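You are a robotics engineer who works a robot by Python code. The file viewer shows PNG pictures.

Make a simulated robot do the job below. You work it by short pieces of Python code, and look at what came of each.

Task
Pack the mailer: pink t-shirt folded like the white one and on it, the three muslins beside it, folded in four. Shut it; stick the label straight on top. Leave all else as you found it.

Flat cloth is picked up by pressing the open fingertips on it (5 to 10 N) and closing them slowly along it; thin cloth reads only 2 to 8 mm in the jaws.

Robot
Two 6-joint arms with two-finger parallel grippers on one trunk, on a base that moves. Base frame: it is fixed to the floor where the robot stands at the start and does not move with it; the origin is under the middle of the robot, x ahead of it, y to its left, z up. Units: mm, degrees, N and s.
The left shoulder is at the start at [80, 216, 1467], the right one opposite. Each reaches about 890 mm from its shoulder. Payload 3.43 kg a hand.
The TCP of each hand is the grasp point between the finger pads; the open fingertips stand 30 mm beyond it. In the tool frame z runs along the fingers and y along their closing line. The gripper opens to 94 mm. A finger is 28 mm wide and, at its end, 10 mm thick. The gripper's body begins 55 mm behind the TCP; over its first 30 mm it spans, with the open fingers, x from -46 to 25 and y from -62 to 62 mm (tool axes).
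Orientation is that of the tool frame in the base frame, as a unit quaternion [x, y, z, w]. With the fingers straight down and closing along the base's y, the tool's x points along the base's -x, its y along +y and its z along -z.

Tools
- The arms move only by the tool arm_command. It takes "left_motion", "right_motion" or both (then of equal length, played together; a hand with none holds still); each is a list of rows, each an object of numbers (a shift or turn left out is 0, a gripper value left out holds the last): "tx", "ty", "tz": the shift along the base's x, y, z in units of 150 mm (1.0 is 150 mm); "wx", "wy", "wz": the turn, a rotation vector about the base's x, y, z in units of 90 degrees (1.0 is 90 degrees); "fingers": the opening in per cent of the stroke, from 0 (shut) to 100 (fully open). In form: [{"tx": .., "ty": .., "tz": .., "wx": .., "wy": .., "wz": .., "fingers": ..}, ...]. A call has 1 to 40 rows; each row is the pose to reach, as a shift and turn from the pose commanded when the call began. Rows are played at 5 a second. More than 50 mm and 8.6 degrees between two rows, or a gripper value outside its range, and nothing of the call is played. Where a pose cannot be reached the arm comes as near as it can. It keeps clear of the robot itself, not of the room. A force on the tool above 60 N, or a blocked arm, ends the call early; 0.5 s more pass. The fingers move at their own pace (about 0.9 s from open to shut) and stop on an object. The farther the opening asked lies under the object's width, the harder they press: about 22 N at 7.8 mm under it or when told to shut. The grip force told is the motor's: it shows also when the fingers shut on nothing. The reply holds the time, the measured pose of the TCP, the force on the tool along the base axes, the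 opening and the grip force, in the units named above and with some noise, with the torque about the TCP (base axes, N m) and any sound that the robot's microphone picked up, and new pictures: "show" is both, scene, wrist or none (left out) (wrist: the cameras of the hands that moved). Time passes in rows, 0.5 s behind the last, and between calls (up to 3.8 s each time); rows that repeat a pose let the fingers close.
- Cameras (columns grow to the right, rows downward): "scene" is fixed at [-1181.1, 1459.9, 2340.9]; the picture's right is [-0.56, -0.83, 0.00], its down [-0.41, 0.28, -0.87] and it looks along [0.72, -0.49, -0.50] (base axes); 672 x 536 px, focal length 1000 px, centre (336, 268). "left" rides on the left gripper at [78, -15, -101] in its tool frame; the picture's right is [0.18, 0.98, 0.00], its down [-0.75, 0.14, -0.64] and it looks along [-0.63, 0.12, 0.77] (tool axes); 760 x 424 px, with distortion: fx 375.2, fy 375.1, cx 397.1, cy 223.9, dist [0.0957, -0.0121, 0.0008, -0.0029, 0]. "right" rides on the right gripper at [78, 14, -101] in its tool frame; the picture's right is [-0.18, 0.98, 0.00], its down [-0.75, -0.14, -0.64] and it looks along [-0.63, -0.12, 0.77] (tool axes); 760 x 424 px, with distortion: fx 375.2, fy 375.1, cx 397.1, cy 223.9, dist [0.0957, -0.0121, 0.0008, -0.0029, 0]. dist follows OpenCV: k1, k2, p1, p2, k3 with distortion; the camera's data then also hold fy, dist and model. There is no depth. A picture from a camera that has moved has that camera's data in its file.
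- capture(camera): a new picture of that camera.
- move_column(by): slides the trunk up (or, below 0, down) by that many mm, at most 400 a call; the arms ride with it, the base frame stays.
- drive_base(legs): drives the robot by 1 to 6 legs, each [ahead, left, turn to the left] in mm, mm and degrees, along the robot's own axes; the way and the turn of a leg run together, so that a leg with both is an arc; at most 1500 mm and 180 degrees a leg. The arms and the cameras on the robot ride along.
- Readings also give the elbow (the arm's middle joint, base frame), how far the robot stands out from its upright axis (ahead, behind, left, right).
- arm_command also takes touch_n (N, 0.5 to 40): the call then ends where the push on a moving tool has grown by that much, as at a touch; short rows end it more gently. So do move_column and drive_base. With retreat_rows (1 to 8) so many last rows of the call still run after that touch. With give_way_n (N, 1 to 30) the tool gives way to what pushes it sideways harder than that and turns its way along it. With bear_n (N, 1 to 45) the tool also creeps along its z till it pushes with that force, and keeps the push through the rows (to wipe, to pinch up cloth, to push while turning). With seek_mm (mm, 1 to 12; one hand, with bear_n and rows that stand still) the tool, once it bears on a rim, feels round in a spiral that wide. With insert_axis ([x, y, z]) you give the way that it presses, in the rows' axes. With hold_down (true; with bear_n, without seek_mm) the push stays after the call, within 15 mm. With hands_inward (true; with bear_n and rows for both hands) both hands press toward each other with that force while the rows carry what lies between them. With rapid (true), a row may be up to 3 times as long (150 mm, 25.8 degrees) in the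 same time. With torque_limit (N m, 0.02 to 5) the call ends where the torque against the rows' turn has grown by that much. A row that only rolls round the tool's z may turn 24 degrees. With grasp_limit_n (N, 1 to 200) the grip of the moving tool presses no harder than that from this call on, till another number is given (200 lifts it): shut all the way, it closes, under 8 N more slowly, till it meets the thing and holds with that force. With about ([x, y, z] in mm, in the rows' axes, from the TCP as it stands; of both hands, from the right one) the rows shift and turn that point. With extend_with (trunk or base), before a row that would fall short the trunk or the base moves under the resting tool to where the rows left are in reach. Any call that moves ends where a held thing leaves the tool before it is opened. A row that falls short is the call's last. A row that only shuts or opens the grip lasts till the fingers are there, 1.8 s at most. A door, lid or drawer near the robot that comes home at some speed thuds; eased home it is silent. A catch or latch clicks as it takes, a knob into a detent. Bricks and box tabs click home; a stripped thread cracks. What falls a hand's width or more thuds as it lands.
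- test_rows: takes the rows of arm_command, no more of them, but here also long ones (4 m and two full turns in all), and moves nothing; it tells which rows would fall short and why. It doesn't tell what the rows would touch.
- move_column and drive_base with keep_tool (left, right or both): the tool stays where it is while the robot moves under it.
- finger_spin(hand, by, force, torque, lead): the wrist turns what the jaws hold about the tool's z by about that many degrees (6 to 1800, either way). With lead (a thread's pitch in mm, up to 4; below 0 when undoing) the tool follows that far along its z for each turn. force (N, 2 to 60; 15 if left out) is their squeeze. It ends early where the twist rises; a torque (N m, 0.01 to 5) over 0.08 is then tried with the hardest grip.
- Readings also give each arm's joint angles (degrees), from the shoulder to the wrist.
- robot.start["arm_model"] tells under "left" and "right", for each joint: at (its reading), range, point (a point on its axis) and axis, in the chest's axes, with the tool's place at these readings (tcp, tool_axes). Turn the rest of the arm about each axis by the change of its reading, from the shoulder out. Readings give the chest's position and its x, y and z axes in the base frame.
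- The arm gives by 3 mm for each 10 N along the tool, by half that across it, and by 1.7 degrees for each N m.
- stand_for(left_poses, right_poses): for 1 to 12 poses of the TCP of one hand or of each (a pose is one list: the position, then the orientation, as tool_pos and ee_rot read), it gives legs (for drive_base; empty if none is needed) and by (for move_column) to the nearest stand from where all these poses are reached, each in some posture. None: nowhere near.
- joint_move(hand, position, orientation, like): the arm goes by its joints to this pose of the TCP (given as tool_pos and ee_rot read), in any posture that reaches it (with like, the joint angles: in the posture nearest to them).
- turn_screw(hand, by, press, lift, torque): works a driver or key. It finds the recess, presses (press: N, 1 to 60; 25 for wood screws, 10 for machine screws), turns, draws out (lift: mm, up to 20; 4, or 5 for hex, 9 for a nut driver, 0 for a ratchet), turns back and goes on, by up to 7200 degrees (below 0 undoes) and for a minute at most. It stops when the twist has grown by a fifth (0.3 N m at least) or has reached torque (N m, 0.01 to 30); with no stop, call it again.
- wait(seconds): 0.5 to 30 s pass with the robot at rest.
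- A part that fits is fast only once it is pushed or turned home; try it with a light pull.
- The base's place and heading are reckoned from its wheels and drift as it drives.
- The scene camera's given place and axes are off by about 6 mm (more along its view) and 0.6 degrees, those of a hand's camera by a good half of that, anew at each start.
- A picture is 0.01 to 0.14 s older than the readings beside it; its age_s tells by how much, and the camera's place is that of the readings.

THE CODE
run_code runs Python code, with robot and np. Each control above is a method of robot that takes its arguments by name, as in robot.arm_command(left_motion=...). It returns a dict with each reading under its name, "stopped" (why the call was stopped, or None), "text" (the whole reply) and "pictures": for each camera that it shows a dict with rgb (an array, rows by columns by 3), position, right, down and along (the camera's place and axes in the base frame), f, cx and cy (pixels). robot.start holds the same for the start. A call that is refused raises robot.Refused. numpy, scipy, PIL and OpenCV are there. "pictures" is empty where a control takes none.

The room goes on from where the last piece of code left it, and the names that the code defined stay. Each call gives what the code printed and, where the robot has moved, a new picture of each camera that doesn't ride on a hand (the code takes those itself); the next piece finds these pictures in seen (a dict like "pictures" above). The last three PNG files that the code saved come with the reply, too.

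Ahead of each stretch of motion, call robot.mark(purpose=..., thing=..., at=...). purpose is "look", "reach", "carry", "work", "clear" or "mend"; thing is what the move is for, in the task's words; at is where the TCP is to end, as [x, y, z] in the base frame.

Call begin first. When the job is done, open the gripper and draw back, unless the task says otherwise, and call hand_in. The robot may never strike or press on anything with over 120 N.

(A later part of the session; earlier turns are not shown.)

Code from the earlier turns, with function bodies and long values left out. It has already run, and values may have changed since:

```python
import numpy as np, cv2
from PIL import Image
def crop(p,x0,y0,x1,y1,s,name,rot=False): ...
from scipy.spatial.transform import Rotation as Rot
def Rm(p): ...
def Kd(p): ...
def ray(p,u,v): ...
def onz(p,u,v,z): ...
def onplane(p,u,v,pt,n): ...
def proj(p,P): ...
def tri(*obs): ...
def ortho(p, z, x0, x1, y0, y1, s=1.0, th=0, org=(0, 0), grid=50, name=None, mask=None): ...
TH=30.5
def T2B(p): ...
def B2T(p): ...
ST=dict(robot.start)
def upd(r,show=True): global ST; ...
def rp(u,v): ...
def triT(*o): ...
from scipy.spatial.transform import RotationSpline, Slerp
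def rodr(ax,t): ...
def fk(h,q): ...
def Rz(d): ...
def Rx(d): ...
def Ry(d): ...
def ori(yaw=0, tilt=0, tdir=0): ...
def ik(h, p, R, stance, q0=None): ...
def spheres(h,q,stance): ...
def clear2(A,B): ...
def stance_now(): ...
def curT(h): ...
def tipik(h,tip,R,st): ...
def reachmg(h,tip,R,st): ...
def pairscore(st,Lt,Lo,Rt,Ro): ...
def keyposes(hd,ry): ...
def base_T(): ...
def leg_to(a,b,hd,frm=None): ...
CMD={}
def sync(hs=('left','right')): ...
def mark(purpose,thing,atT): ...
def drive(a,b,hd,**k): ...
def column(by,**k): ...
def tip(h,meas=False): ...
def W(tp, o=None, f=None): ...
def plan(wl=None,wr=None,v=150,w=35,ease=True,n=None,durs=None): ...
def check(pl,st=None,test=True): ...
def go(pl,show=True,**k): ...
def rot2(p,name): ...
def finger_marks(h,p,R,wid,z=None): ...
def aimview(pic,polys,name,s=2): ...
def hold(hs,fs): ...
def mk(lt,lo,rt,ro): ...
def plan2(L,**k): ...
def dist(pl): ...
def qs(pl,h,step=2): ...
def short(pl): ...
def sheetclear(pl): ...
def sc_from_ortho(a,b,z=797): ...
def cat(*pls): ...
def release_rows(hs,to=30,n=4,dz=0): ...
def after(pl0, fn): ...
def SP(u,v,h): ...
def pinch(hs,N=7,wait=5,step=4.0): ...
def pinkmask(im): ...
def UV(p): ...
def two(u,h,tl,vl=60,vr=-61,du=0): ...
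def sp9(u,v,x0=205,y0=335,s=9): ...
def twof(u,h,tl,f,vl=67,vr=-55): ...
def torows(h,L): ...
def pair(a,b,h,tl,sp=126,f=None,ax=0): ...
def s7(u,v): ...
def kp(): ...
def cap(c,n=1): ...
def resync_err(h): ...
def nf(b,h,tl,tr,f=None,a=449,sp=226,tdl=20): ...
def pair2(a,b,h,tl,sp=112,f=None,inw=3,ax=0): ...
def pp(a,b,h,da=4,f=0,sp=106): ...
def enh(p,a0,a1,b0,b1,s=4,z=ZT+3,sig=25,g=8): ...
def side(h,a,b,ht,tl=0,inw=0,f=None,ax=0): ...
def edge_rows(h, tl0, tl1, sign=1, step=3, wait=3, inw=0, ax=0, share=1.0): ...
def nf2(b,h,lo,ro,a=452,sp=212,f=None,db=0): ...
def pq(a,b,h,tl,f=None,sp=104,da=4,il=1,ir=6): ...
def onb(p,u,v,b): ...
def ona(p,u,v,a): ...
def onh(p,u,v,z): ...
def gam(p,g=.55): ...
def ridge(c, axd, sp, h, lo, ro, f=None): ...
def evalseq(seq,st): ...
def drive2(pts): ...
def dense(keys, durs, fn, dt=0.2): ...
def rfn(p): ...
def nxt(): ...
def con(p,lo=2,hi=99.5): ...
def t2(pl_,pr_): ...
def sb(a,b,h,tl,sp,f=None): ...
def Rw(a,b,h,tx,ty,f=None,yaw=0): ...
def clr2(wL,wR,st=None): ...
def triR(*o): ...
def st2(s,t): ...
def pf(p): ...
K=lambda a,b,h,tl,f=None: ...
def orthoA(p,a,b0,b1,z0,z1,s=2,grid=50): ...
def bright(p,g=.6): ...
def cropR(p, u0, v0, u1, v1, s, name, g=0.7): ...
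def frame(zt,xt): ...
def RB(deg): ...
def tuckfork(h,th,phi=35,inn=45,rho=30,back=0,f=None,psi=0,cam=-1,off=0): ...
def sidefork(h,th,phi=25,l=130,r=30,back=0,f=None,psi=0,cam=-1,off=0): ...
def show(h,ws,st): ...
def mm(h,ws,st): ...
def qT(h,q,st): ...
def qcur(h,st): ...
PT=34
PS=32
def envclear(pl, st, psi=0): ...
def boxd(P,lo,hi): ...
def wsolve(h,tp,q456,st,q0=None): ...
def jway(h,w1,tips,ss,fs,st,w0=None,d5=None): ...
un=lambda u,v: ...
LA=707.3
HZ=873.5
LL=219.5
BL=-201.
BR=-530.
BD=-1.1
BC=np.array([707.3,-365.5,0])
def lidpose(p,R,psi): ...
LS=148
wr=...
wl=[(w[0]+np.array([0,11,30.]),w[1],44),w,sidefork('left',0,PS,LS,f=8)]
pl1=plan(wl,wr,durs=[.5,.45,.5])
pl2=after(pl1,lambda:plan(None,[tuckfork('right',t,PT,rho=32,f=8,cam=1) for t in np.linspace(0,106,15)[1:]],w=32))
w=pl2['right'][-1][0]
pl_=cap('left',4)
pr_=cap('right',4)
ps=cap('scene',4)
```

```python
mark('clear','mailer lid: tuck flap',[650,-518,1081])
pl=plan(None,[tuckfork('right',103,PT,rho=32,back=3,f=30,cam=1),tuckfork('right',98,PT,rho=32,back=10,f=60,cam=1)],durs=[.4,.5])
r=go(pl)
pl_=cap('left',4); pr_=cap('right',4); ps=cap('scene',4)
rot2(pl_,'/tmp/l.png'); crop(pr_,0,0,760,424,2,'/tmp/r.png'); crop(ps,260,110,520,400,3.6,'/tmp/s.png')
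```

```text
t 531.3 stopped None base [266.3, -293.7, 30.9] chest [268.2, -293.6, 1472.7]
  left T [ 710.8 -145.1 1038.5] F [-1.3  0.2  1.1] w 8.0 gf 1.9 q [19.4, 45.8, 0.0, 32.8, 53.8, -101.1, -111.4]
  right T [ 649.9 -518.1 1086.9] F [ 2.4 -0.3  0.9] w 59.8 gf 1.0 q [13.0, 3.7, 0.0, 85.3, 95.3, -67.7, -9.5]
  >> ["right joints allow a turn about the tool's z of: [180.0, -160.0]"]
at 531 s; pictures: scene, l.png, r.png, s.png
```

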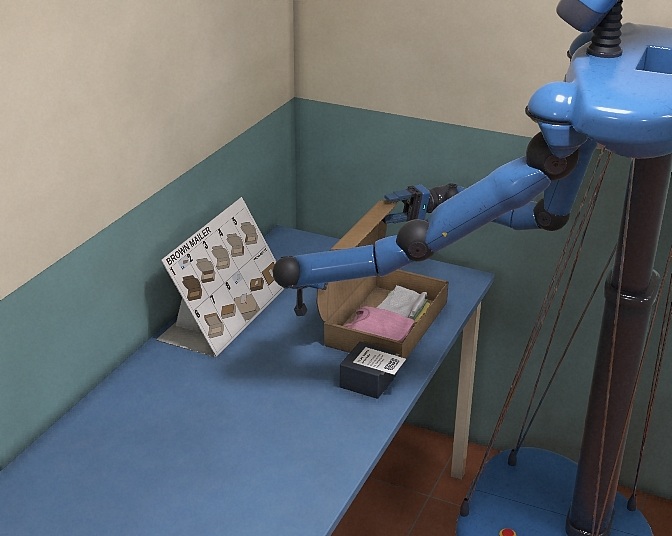

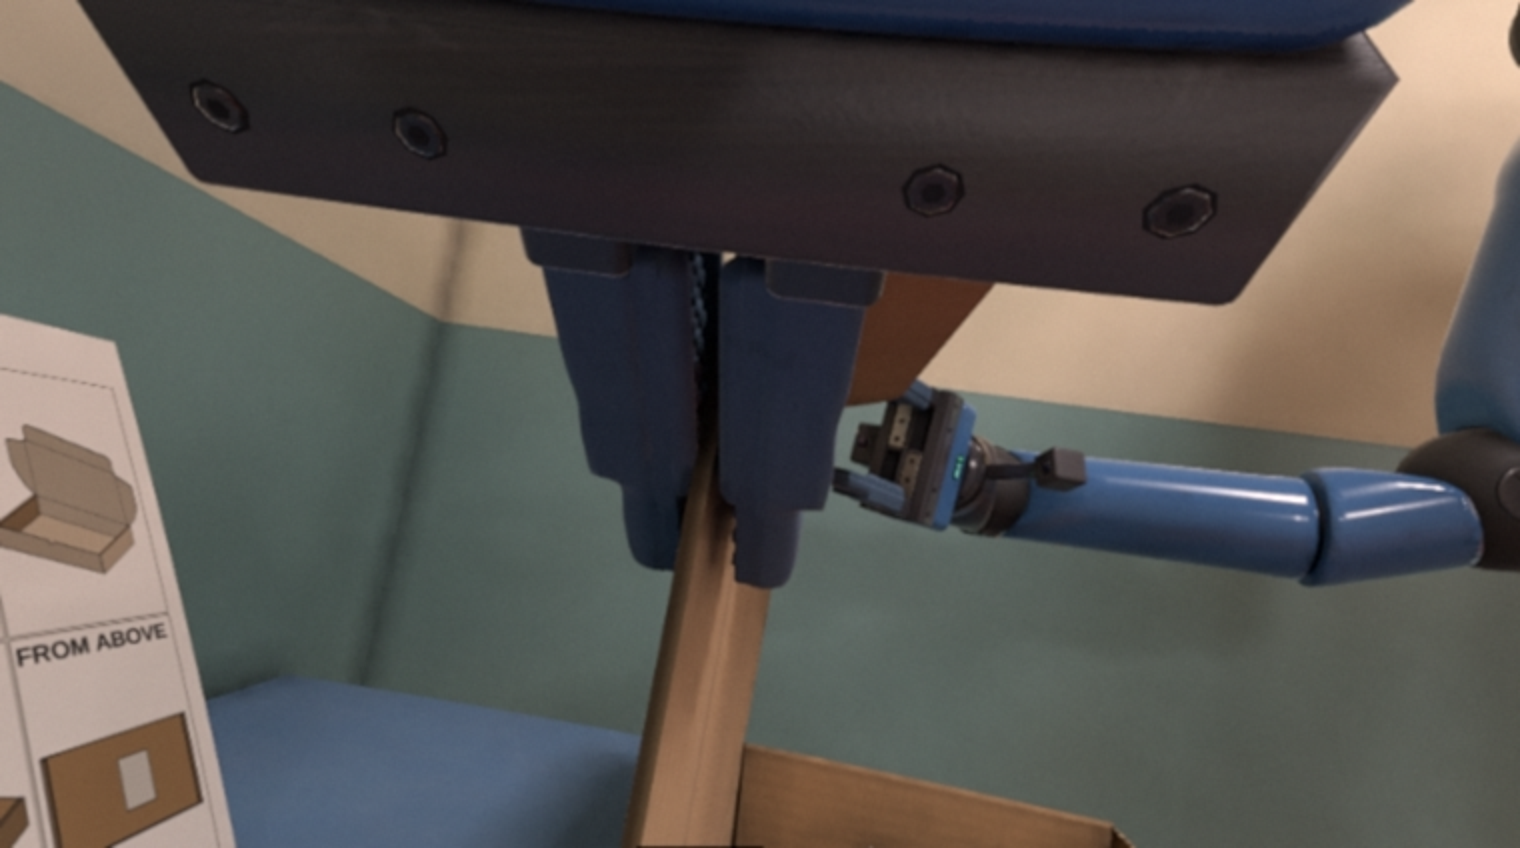

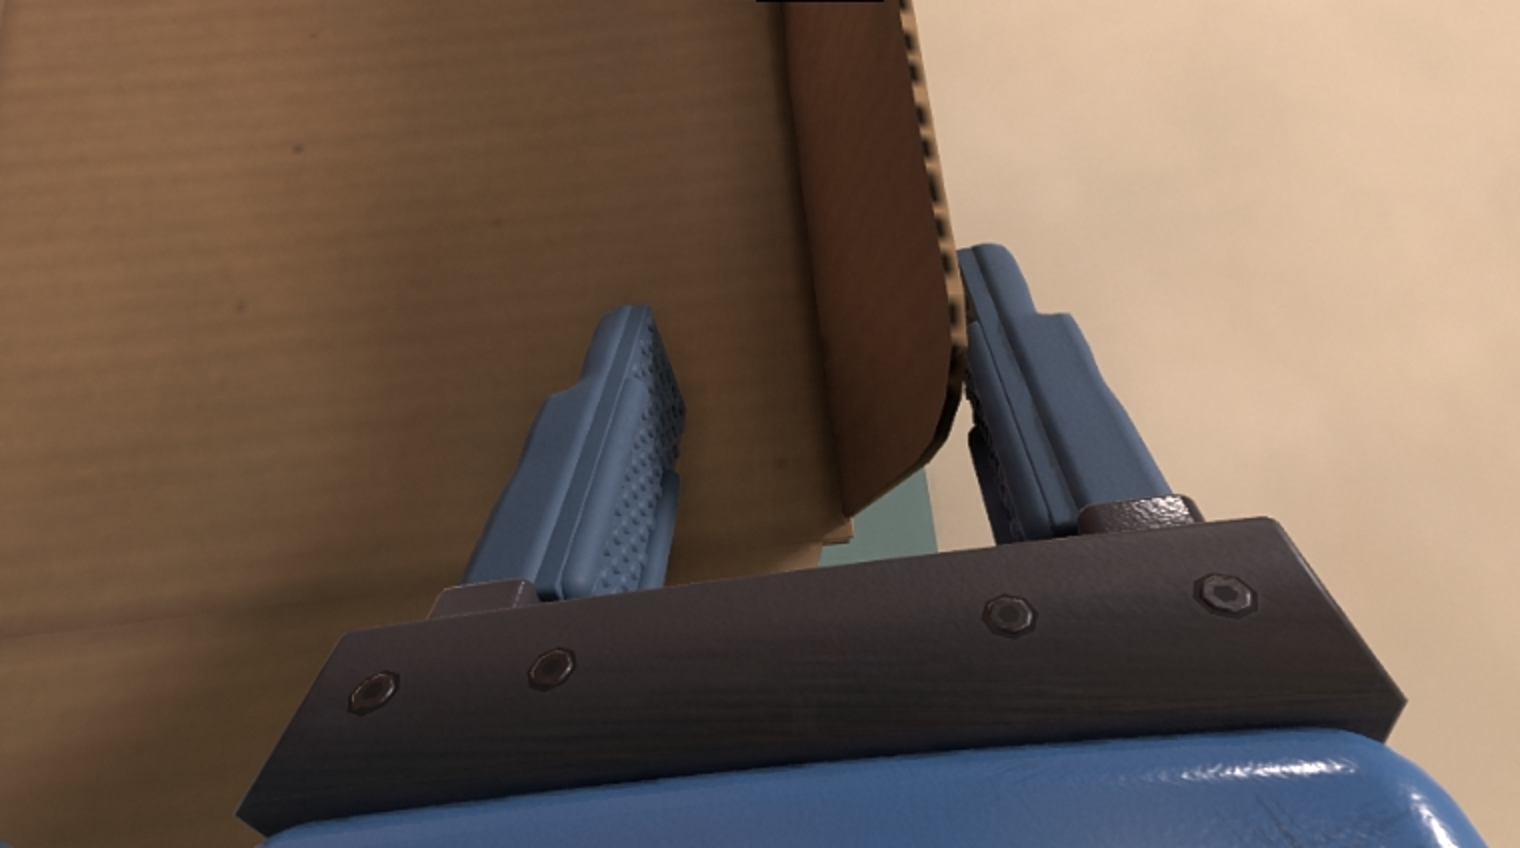

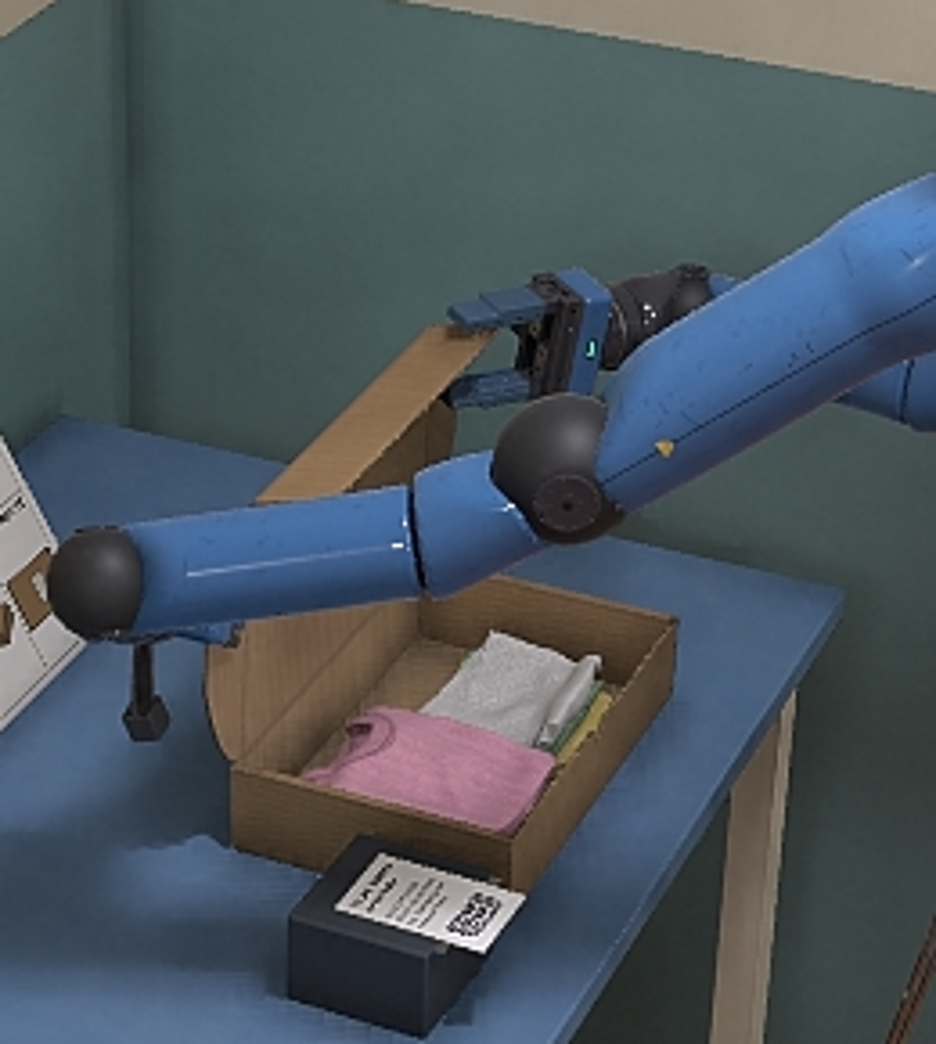

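```python
wr=[tuckfork('right',84,PT,rho=32,back=16,f=60,cam=1),tuckfork('right',68,PT,rho=32,back=34,f=60,cam=1),tuckfork('right',62,PT,rho=32,back=72,f=56,cam=1)]
pl=plan(None,wr,durs=[.5,.55,.5]); check(pl)
mark('clear','mailer lid: tuck flap',pl['right'][-1][0])
r=go(pl)
pl_=cap('left',4); pr_=cap('right',4); ps=cap('scene',4)
rot2(pl_,'/tmp/l.png'); crop(pr_,0,0,760,424,2,'/tmp/r.png'); crop(ps,260,110,520,400,3.6,'/tmp/s.png')
```

```text
right N 10 min margin 30 at 9 max step 14.2 5.2
min arm clearance 312 at 0
every row is in reach
t 534.3 stopped None base [266.3, -293.7, 30.9] chest [268.5, -293.6, 1472.7]
  left T [ 711.2 -145.1 1038.5] F [-0.3  0.1  1.9] w 8.0 gf 1.1 q [19.4, 45.8, 0.0, 32.8, 53.8, -101.1, -111.4]
  right T [ 625.  -568.5 1135.4] F [ 2.  -0.2 -3. ] w 56.3 gf 0.1 q [21.0, 5.2, 0.0, 104.8, 71.9, -84.9, 46.2]
  >> ["right joints allow a turn about the tool's z of: [120.0, -210.0]"]
at 534 s; pictures: scene, l.png, r.png, s.png
```

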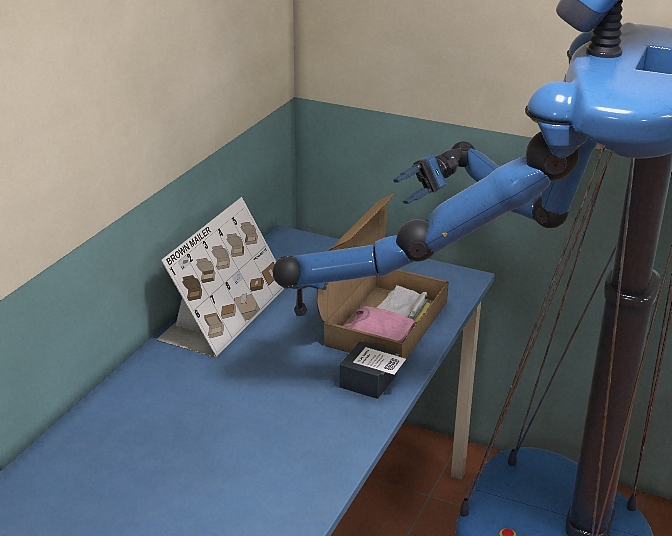

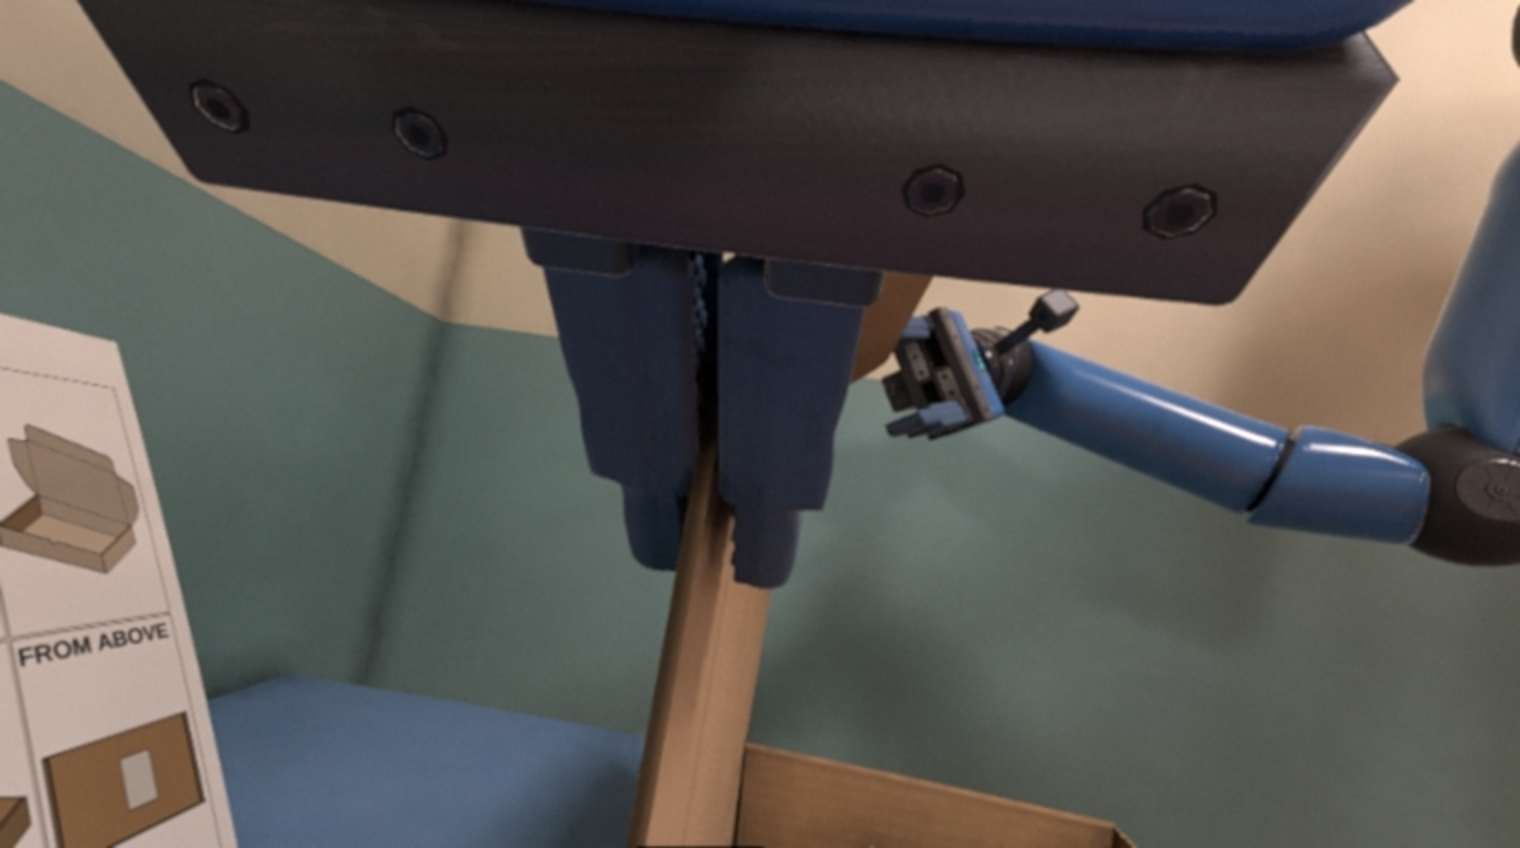

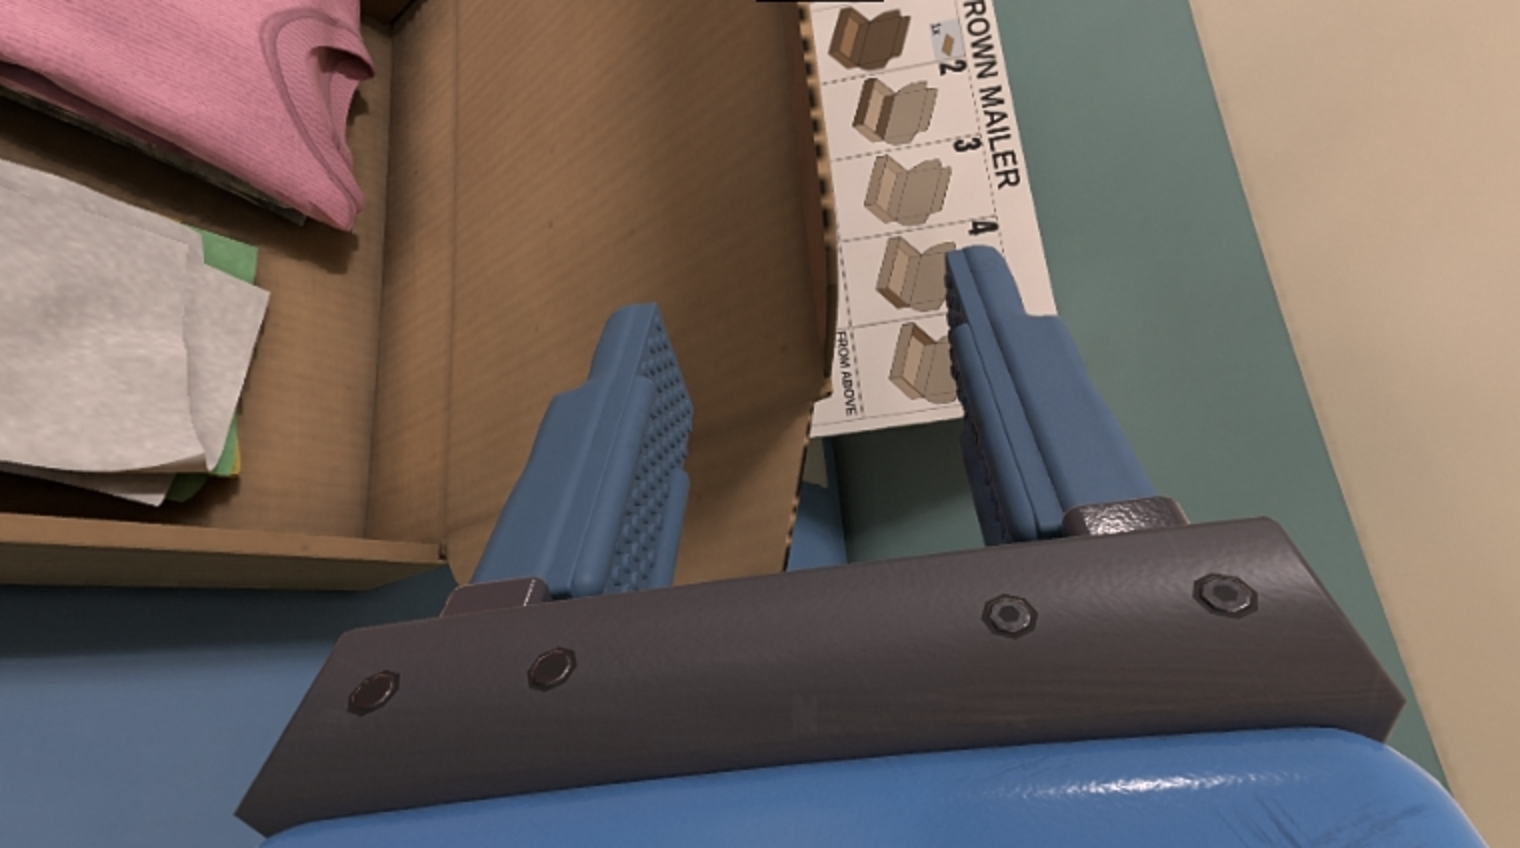

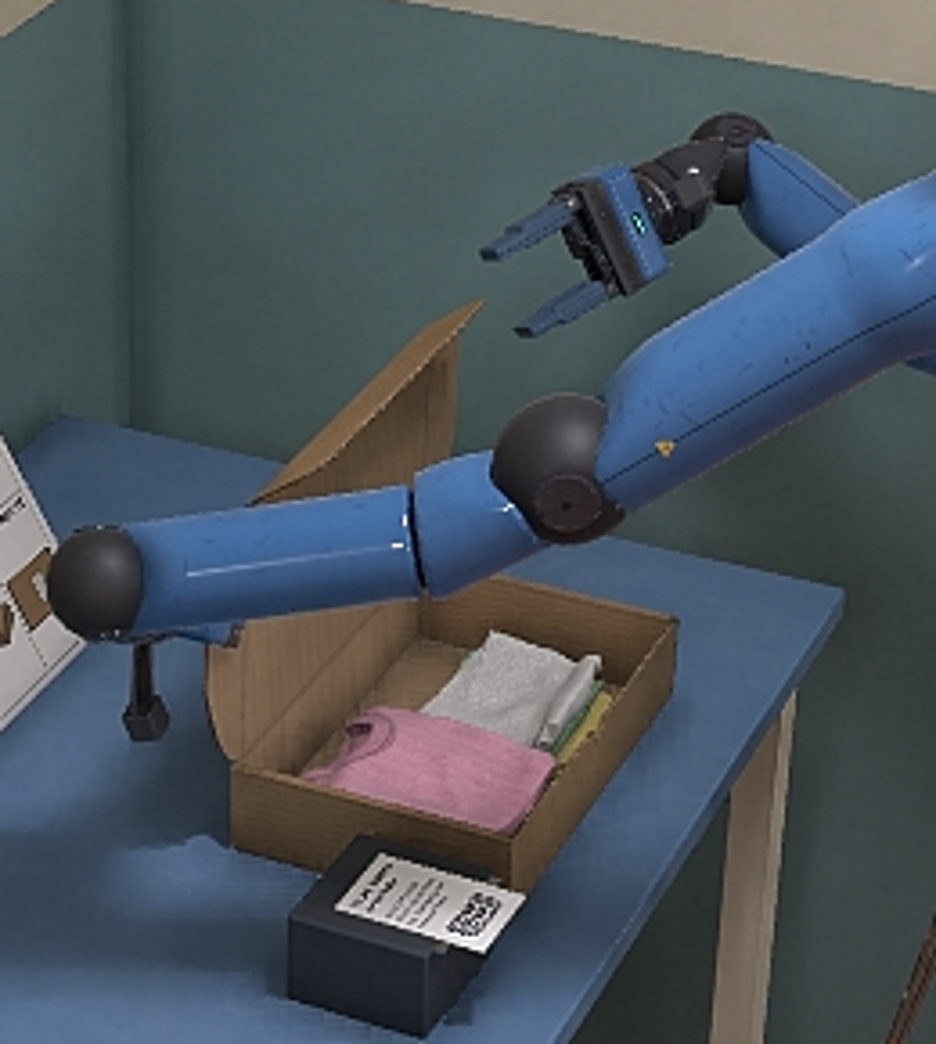

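```python
def rayT(p,u,v):
    o,r=ray(p,u,v); return B2T(o),Rz(-TH)@r
def toBox(P): return BC+Rz(-BD)@(np.array(P)-BC)
def fromBox(P): return BC+Rz(BD)@(np.array(P,float)-BC)
def hitb(p,u,v,b):
    o,r=rayT(p,u,v); o=toBox(o); r=Rz(-BD)@r; return o+r*(b-o[1])/r[1]
C=hitb(pr_,826/2,397/2,BR+1); print('crease end (box frame)',C,' hinge',hitb(pr_,447/2,555/2,BR))
o,r=rayT(pr_,826/2,397/2); o=toBox(o); r=Rz(-BD)@r; Cc=o+r*(HZ+LL-o[2])/r[2]; print('crease by height',Cc)
for u,v in[(804,10),(818,120),(831,225)]:
    o,r=rayT(pr_,u/2,v/2); o=toBox(o); r=Rz(-BD)@r
    ts=np.linspace(30,300,2701); P=o+ts[:,None]*r; d=np.hypot(P[:,0]-Cc[0],P[:,2]-Cc[2]); i=np.argmax(d<66)
    print(P[i].round(1),'angle',np.degrees(np.arctan2(Cc[0]-P[i,0],P[i,2]-Cc[2])).round(1))
print('wall top',hitb(pr_,5,514/2,-534),onh(pr_,*un(10,514),872),onh(pr_,*un(438,545),872))
```

```text
crease end (box frame) [ 709.2 -529.  1088.7]  hinge [ 737.2 -530.   832.3]
crease by height [ 702.4 -532.  1093. ]
[ 649.8 -461.3 1132.8] angle 52.8
[ 649.7 -491.  1132.8] angle 52.9
[ 649.7 -517.4 1132.7] angle 53.0
wall top [ 580. -534.  880.] [ 578.1 -529.7  872. ] [ 707.1 -534.1  872. ]
at 534 s; pictures: none, as the robot has not moved
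```

```python
HZ=876.; LL=216.; WT=873.
def handpts(h,f):
    sg=-1 if h=='left' else 1; G={}
    def box(x,y,z,n=(3,3,3)):
        return np.array([[a,b,c] for a in np.linspace(*x,n[0]) for b in np.linspace(*y,n[1]) for c in np.linspace(*z,n[2])])
    G['fing']=np.vstack([box((-14,14),(s*f/2,s*(f/2+10)),(30,12),(3,2,3)) for s in(1,-1)]+[box((-14,14),(s*f/2,s*(f/2+16)),(10,-55),(3,2,8)) for s in(1,-1)])
    G['body']=box((-25,25),(-62,62),(-55,-115),(4,9,5))
    G['motor']=box((-50,-25),(-21,21),(-55,-128),(3,4,7))
    c=np.array([87,sg*16,-113.]); G['cam']=np.array([c+23*np.array(v)/np.linalg.norm(v) for v in [(i,j,k) for i in(-1,0,1) for j in(-1,0,1) for k in(-1,0,1) if (i,j,k)!=(0,0,0)]])
    G['wrist']=np.array([[42*np.cos(t),42*np.sin(t),zz] for t in np.linspace(0,6.28,9) for zz in(-120,-150,-180,-205)])
    return G
def bd(P,lo,hi):
    lo=np.array(lo,float); hi=np.array(hi,float); q=np.maximum(lo-P,P-hi)
    return np.linalg.norm(np.maximum(q,0),axis=1)+np.minimum(q.max(1),0)
def hclear(h,w,psi,tk=53,f=None,skip=()):
    tp,R,ff=w; p=tp-30*R[:,2]; out={}
    for k,Q in handpts(h,ff if f is None else f).items():
        P=(p+Q@R.T-BC)@Rz(BD)+BC; H=np.array([LA,0,HZ]); L=(P-H)@RB(psi); T=(L-[0,0,LL])@RB(tk)
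        D=dict(box=bd(P,[484,-544,790],[709,-187,WT]),table=bd(P,[412,-730,760],[1160,870,801]),disp=bd(P,[455,-138,790],[600,-15,870]),lid=bd(L,[-1.5,BR,0],[1.5,BL,LL]),tuck=bd(T,[-1.5,BR+2,0],[1.5,BL-2,65]))
        for n,d in D.items():
            if (k,n) not in skip: out[k+'/'+n]=float(d.min())
    k=min(out,key=out.get); return round(out[k]),k
st=stance_now()
for phi in (32,40,46,52):
  for l in (115,130,148):
    for r_ in (32,40):
        row=[hclear('left',sidefork('left',100,phi,l,r_,f=8,psi=p_),p_) for p_ in (0,30,40,46,52,58)]
        print(phi,l,r_,[x[0] for x in row],row[0][1],row[3][1],row[5][1])
```

```text
32 115 32 [20, -9, -22, -27, -21, -28] fing/lid cam/box body/box
32 115 40 [28, -6, -16, -21, -20, -30] fing/lid cam/box body/box
32 130 32 [20, 4, -13, -16, -22, -18] fing/lid cam/box cam/table
32 130 40 [28, 2, -7, -11, -20, -20] fing/lid cam/box body/box
32 148 32 [20, 20, -1, -3, -7, -19] fing/lid cam/box cam/table
32 148 40 [28, 19, 5, 2, -13, -20] fing/lid cam/box cam/table
40 115 32 [19, 10, -9, -12, -17, -20] fing/lid cam/box cam/table
40 115 40 [27, 9, -3, -6, -18, -20] fing/lid cam/box body/box
40 130 32 [19, 19, 1, -1, -5, -20] fing/lid cam/box cam/table
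40 130 40 [27, 23, 7, 4, -9, -19] fing/lid cam/box cam/table
40 148 32 [15, 15, 15, 12, 8, -17] motor/tuck cam/box cam/table
40 148 40 [20, 20, 20, 17, 2, -20] motor/tuck cam/box cam/table
46 115 32 [18, 18, 0, -2, -6, -20] fing/lid cam/box cam/table
46 115 40 [26, 25, 5, 3, -5, -20] fing/lid cam/box cam/table
46 130 32 [18, 18, 15, 9, 6, -16] fing/lid cam/box cam/table
46 130 40 [24, 24, 16, 14, 4, -19] motor/tuck cam/box cam/table
46 148 32 [6, 6, 6, 6, 6, -6] motor/tuck motor/tuck cam/table
46 148 40 [11, 11, 11, 11, 11, -13] motor/tuck motor/tuck cam/table
52 115 32 [16, 16, 15, 6, 4, -11] motor/tuck cam/box cam/table
52 115 40 [22, 22, 15, 12, 9, -17] motor/tuck cam/box cam/table
52 130 32 [7, 7, 7, 7, 7, -3] motor/tuck motor/tuck cam/table
52 130 40 [13, 13, 13, 13, 13, -9] motor/tuck motor/tuck cam/table
52 148 32 [-1, -1, -1, -1, -1, -1] motor/tuck motor/tuck motor/tuck
52 148 40 [3, 3, 3, 3, 3, 0] motor/tuck motor/tuck cam/table
at 534 s; pictures: none, as the robot has not moved
```

```python
PS=43; LS=146; RS=37
SF=lambda h,th,psi=0,f=8,back=0,off=0,phi=None: sidefork(h,th,PS if phi is None else phi,LS,RS,back,f,psi,off=off)
wR=SF('right',0,back=68,f=44)
show('right',[wR,SF('right',0)],st); show('left',[SF('left',0)],st); print(tip('right'),qcur('right',st))
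wr=jway('right',wR,[[638,-562,1120],[642,-596,1104],[664,-618,1086],[690,-621,1073]],[.08,.32,.62,.88],[54,50,46,44],st)
pl=plan(None,wr,durs=[.35,1.05,1.3,1.15,.6]); check(pl)
def pathclear(pl,psi,tk=53,skip=()):
    for h in pl:
        L=[hclear(h,(p+30*R[:,2],R,f),psi[i] if hasattr(psi,'__len__') else psi,tk[i] if hasattr(tk,'__len__') else tk,skip=skip) for i,(p,R,f) in enumerate(pl[h])]
        i=int(np.argmin([x[0] for x in L])); print(h,'least clearance',L[i],'row',i)
pathclear(pl,0); print(envclear(pl,st))
for h in('left','right'): show(h,[SF(h,t,p_) for t,p_ in ((0,0),(30,0),(60,0),(85,0),(100,0),(100,12),(100,24),(100,36),(100,48))],st)
```

```text
right [ 702. -617. 1068.] 5 [  19.   37.   64.   48. -110.  -94.]
   right [ 703. -567. 1022.] 12 [  14.   34.   61.   47. -103.  -96.]
   left [ 711. -164. 1022.] 12 [  18.   41.   48.   45. -103. -104.]
[ 640.1 -543.4 1126.9] [ 20.7   5.1 104.8  71.7 -84.6  46.1]
right N 24 min margin 5 at 22 max step 10.1 6.5
min arm clearance 315 at 0
every row is in reach
right least clearance (27, 'fing/tuck') row 0
{'right': (29, 23, 0)}
   left [ 711. -164. 1022.] 12 [  18.   41.   48.   45. -103. -104.]
   left [ 693. -169. 1022.] 23 [ 19.  20.  84.  46. -92. -74.]
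   left [ 679. -182. 1022.] 42 [ 12.   5. 104.  32. -73. -43.]
   left [ 674. -197. 1022.] 36 [ -1.  -1. 111.   4. -63.  -5.]
   left [ 674. -207. 1022.] 37 [-10.   0. 110. -15. -65.  20.]
   left [ 644. -206. 1011.] 36 [-12. -10. 111. -23. -46.  29.]
   left [ 618. -206.  995.] 41 [-14. -17. 106. -47. -27.  55.]
   left [ 595. -205.  973.] 46 [ -16.  -20.   95. -106.  -23.  116.]
   left [ 577. -205.  947.] 17 [ -18.  -16.   77. -142.  -40.  155.]
   right [ 703. -567. 1022.] 12 [  14.   34.   61.   47. -103.  -96.]
   right [ 685. -562. 1022.] 27 [ 14.  15.  91.  44. -88. -67.]
   right [ 672. -548. 1022.] 39 [  5.   2. 108.  25. -69. -33.]
   right [ 667. -532. 1022.] 36 [-10.  -2. 111.  -5. -63.   7.]
   right [ 668. -523. 1022.] 38 [-18.   1. 109. -23. -68.  30.]
   right [ 638. -522. 1011.] 37 [-22.  -9. 110. -35. -52.  44.]
   right [ 612. -522.  995.] 43 [-27. -15. 104. -60. -40.  71.]
   right [ 589. -521.  973.] 49 [-31. -17.  93. -96. -39. 109.]
   right [ 571. -521.  947.] 33 [ -33.  -14.   75. -122.  -52.  139.]
at 534 s; pictures: scene
```

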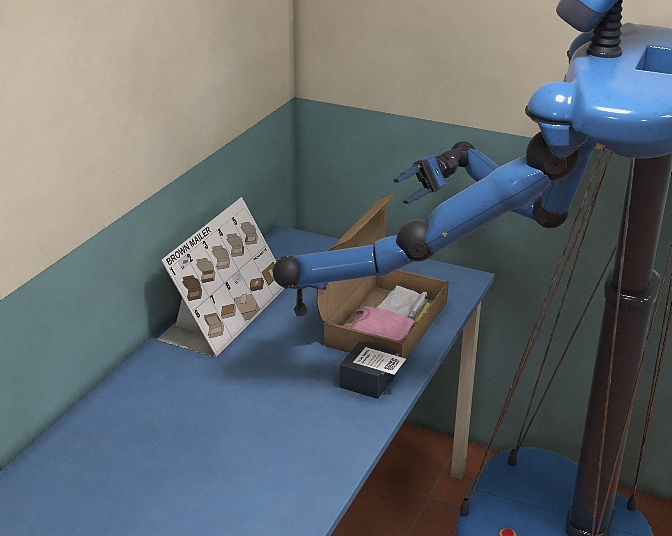

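```python
w0=(tip('left'),CMD['left'][1]); w1=SF('left',0,off=1.5)
def mixw(w0,w1,s,f=None):
    return W(w0[0]+(w1[0]-w0[0])*s,Slerp([0,1],Rot.from_matrix([w0[1],w1[1]]))(s).as_matrix(),f)
wl=[mixw(w0,w1,s) for s in (0,.1,.5,.9,1)]
pl=plan(wl,wr,durs=[.35,1.05,1.3,1.15,.6]); print(short(pl))
mark('reach','mailer lid: right side flap',pl['right'][-1][0])
r=go(pl)
pl_=cap('left',4); pr_=cap('right',4); ps=cap('scene',4)
rot2(pl_,'/tmp/l.png'); rot2(pr_,'/tmp/r.png'); crop(ps,260,110,520,400,3.6,'/tmp/s.png')
```

```text
every row is in reach
t 539.7 stopped None base [266.3, -293.7, 30.9] chest [268.5, -293.4, 1472.7]
  left T [ 713.2 -142.5 1043.1] F [-0.6 -1.5 -0.5] w 7.7 gf 0.7 q [17.4, 41.4, 0.0, 47.5, 45.4, -103.1, -103.9]
  right T [ 701.8 -638.9 1089. ] F [ 1.  -0.1 -2.9] w 44.4 gf 0.0 q [19.6, 36.8, 0.0, 64.4, 47.9, -110.6, -94.0]
  >> ["left joints allow a turn about the tool's z of: [60.0, -270.0]", "right joints allow a turn about the tool's z of: [260.0, -70.0]"]
at 540 s; pictures: scene, l.png, r.png, s.png
```

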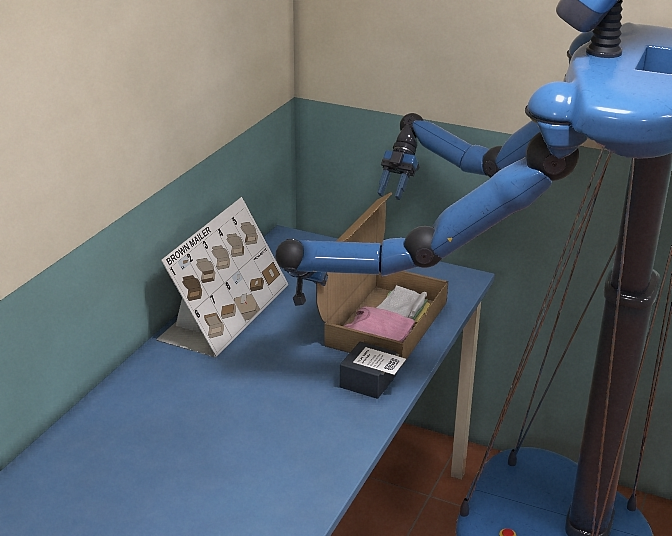

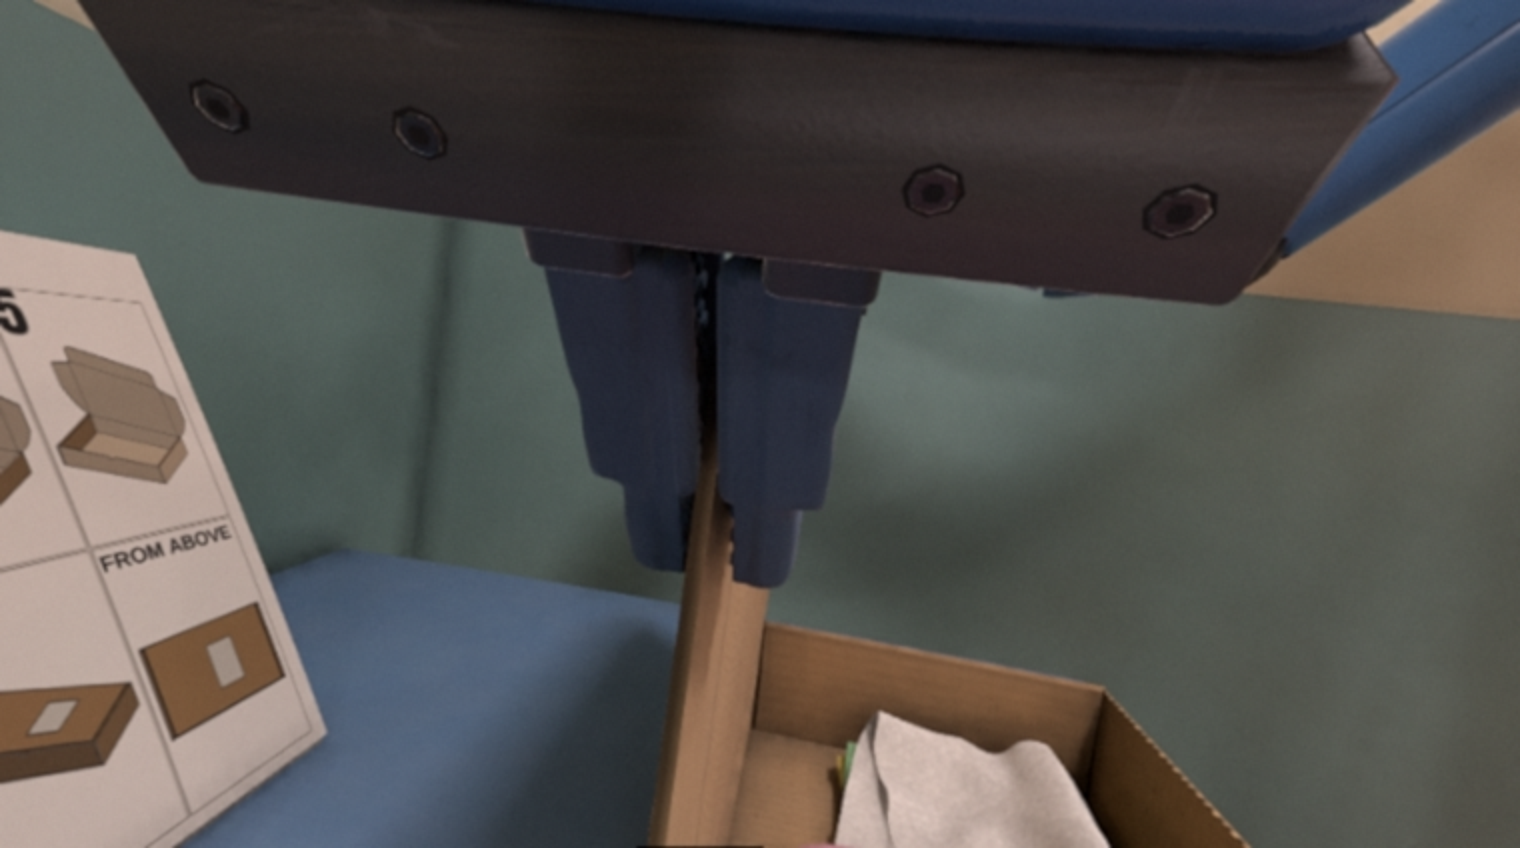

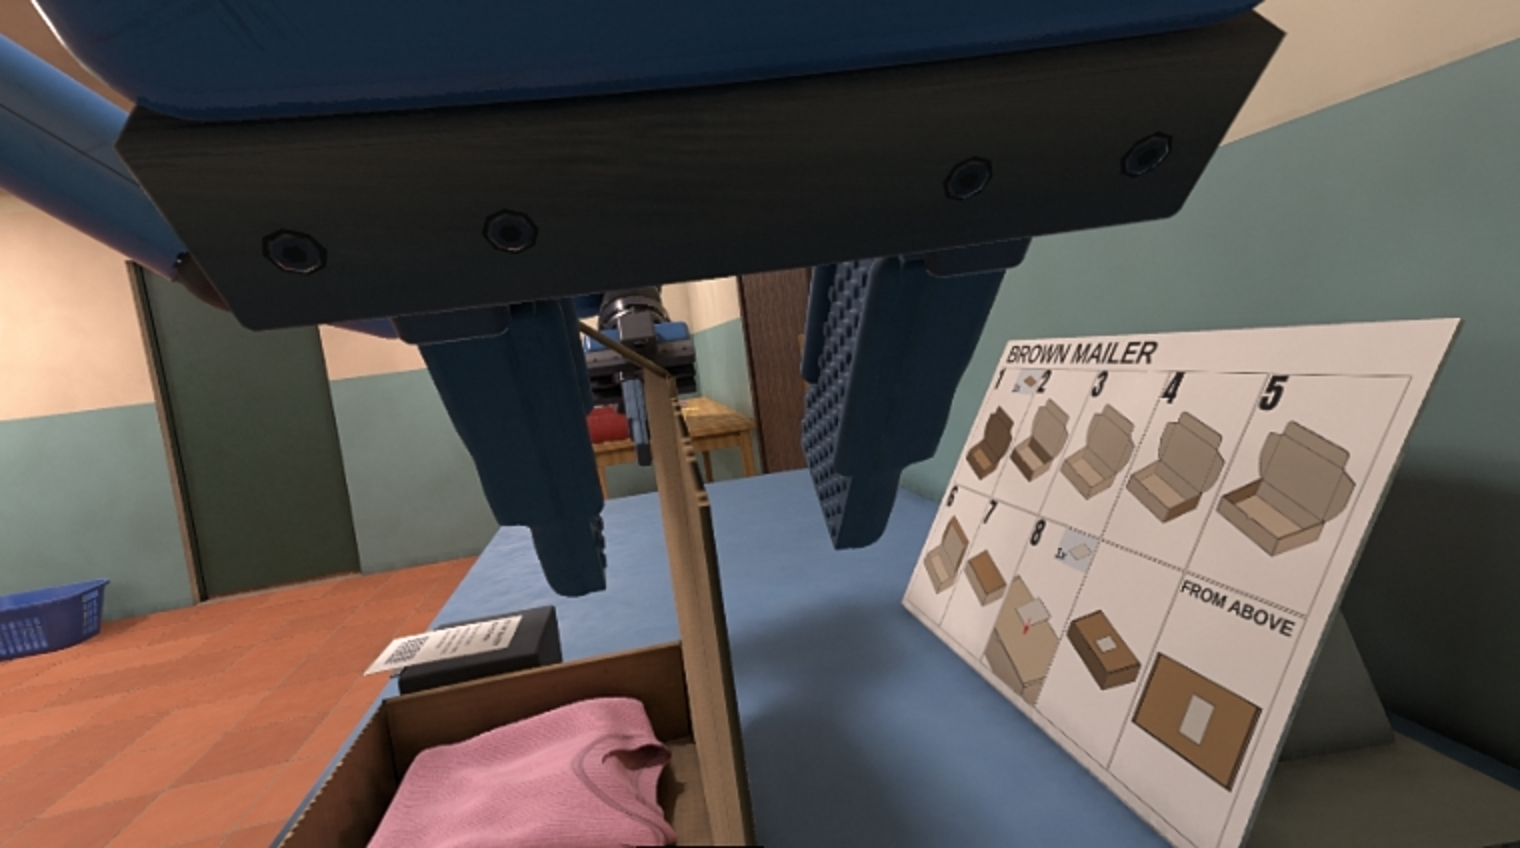

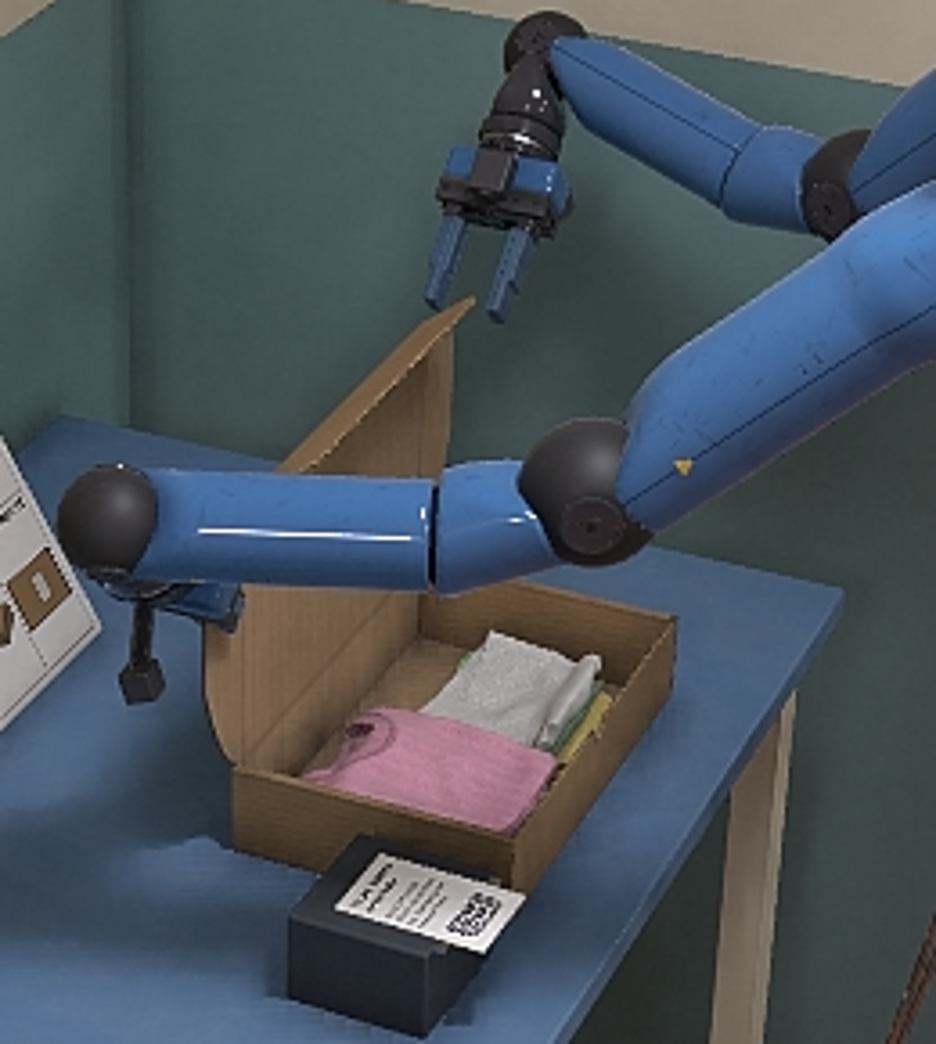

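```python
for n,(u,v,b) in dict(flapcorner=(705,508,-592),flaplow=(745,845,-590),tuckcrease_r=(668,377,-528),lhinge=(682,643,-199),lcrease_top=(644,372,-203),lfrontcorner=(386,699,-188),tuckedge=(581,326,-510)).items(): print('R',n,onb(pr_,u,v,b).round(1))
for n,(u,v,b) in dict(rhinge=(765,625,-531),rfront=(1104,688,-533),rfloor=(752,729,-532),lflap=(657,845,-139)).items(): print('L',n,onb(pl_,u,v,b).round(1))
cropR(pr_,560,300,780,560,7,'/tmp/r.png')
```

```text
R flapcorner [ 703.8 -592.  1062.8]
R flaplow [ 702.4 -590.   980.9]
R tuckcrease_r [ 703.8 -528.  1093.1]
R lhinge [ 708.3 -199.   882.1]
R lcrease_top [ 708.4 -203.  1091.3]
R lfrontcorner [ 492.1 -188.   881.2]
R tuckedge [ 678.5 -510.  1113.6]
L rhinge [ 704.  -531.   873.2]
L rfront [ 484.  -533.   873.8]
L rfloor [ 703.2 -532.   800.2]
L lflap [ 714.  -139.   971.4]
at 540 s; pictures: r.png
```

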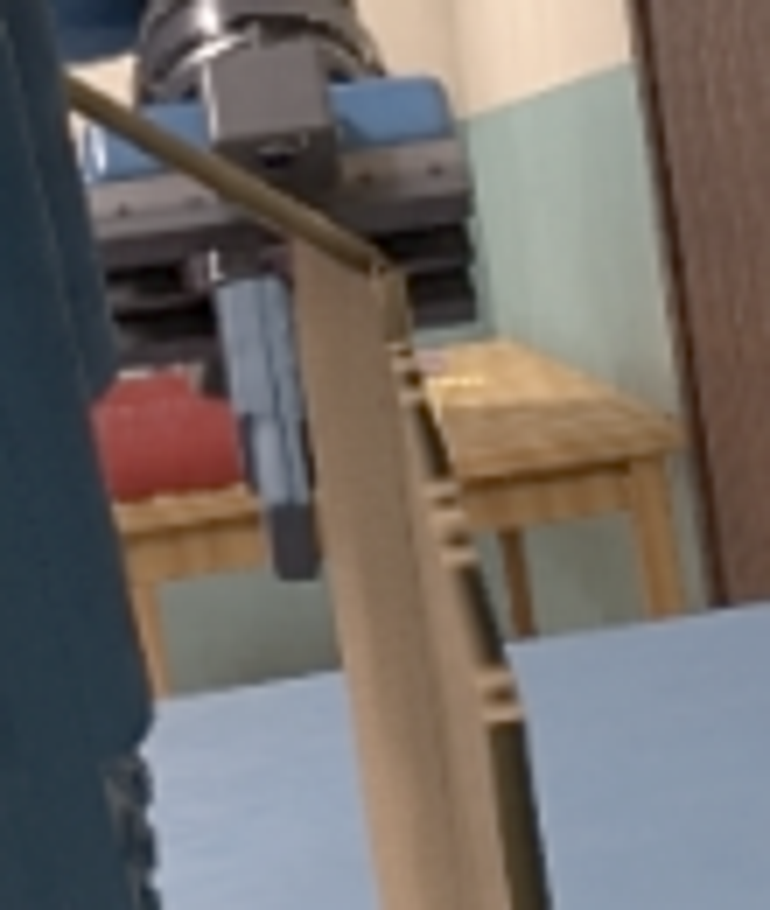

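```python
LA=707.8; BD=-1.3; BC=np.array([LA,-365.5,0]); BL=-200.5; BR=-529.5
pl1=plan(None,[SF('right',0,back=25,f=40),SF('right',0,f=24),SF('right',0,f=8)],durs=[.45,.4,.45]); check(pl1)
mark('reach','mailer lid: right side flap',pl1['right'][-1][0]); go(pl1,show=False)
ths=np.linspace(0,102,18)[1:]
pl2=plan([SF('left',t) for t in ths],[SF('right',t) for t in ths],w=32); check(pl2); pathclear(pl2,0)
print(ST['right_grip_width'],ST['right_force'])
if 'every row' in short(pl2) and ST['right_grip_width']<10:
    mark('work','mailer lid: fold both side flaps',pl2['right'][-1][0]); r=go(pl2)
pl_=cap('left',4); pr_=cap('right',4); ps=cap('scene',4)
rot2(bright(pl_,.75),'/tmp/l.png'); rot2(bright(pr_,.75),'/tmp/r.png'); crop(ps,260,110,520,400,3.6,'/tmp/s.png')
```

```text
right N 9 min margin 5 at 0 max step 15.9 0.1
min arm clearance 315 at 0
every row is in reach
  >> ["right joints allow a turn about the tool's z of: [260.0, -70.0]"]
left N 18 min margin 12 at 0 max step 6.3 6.1
right N 18 min margin 13 at 0 max step 6.3 6.1
min arm clearance 137 at 17
every row is in reach
left least clearance (15, 'motor/tuck') row 16
right least clearance (15, 'motor/tuck') row 16
13.6 [0.6, -1.3, -3.0]
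at 543 s; pictures: scene, l.png, r.png, s.png
```

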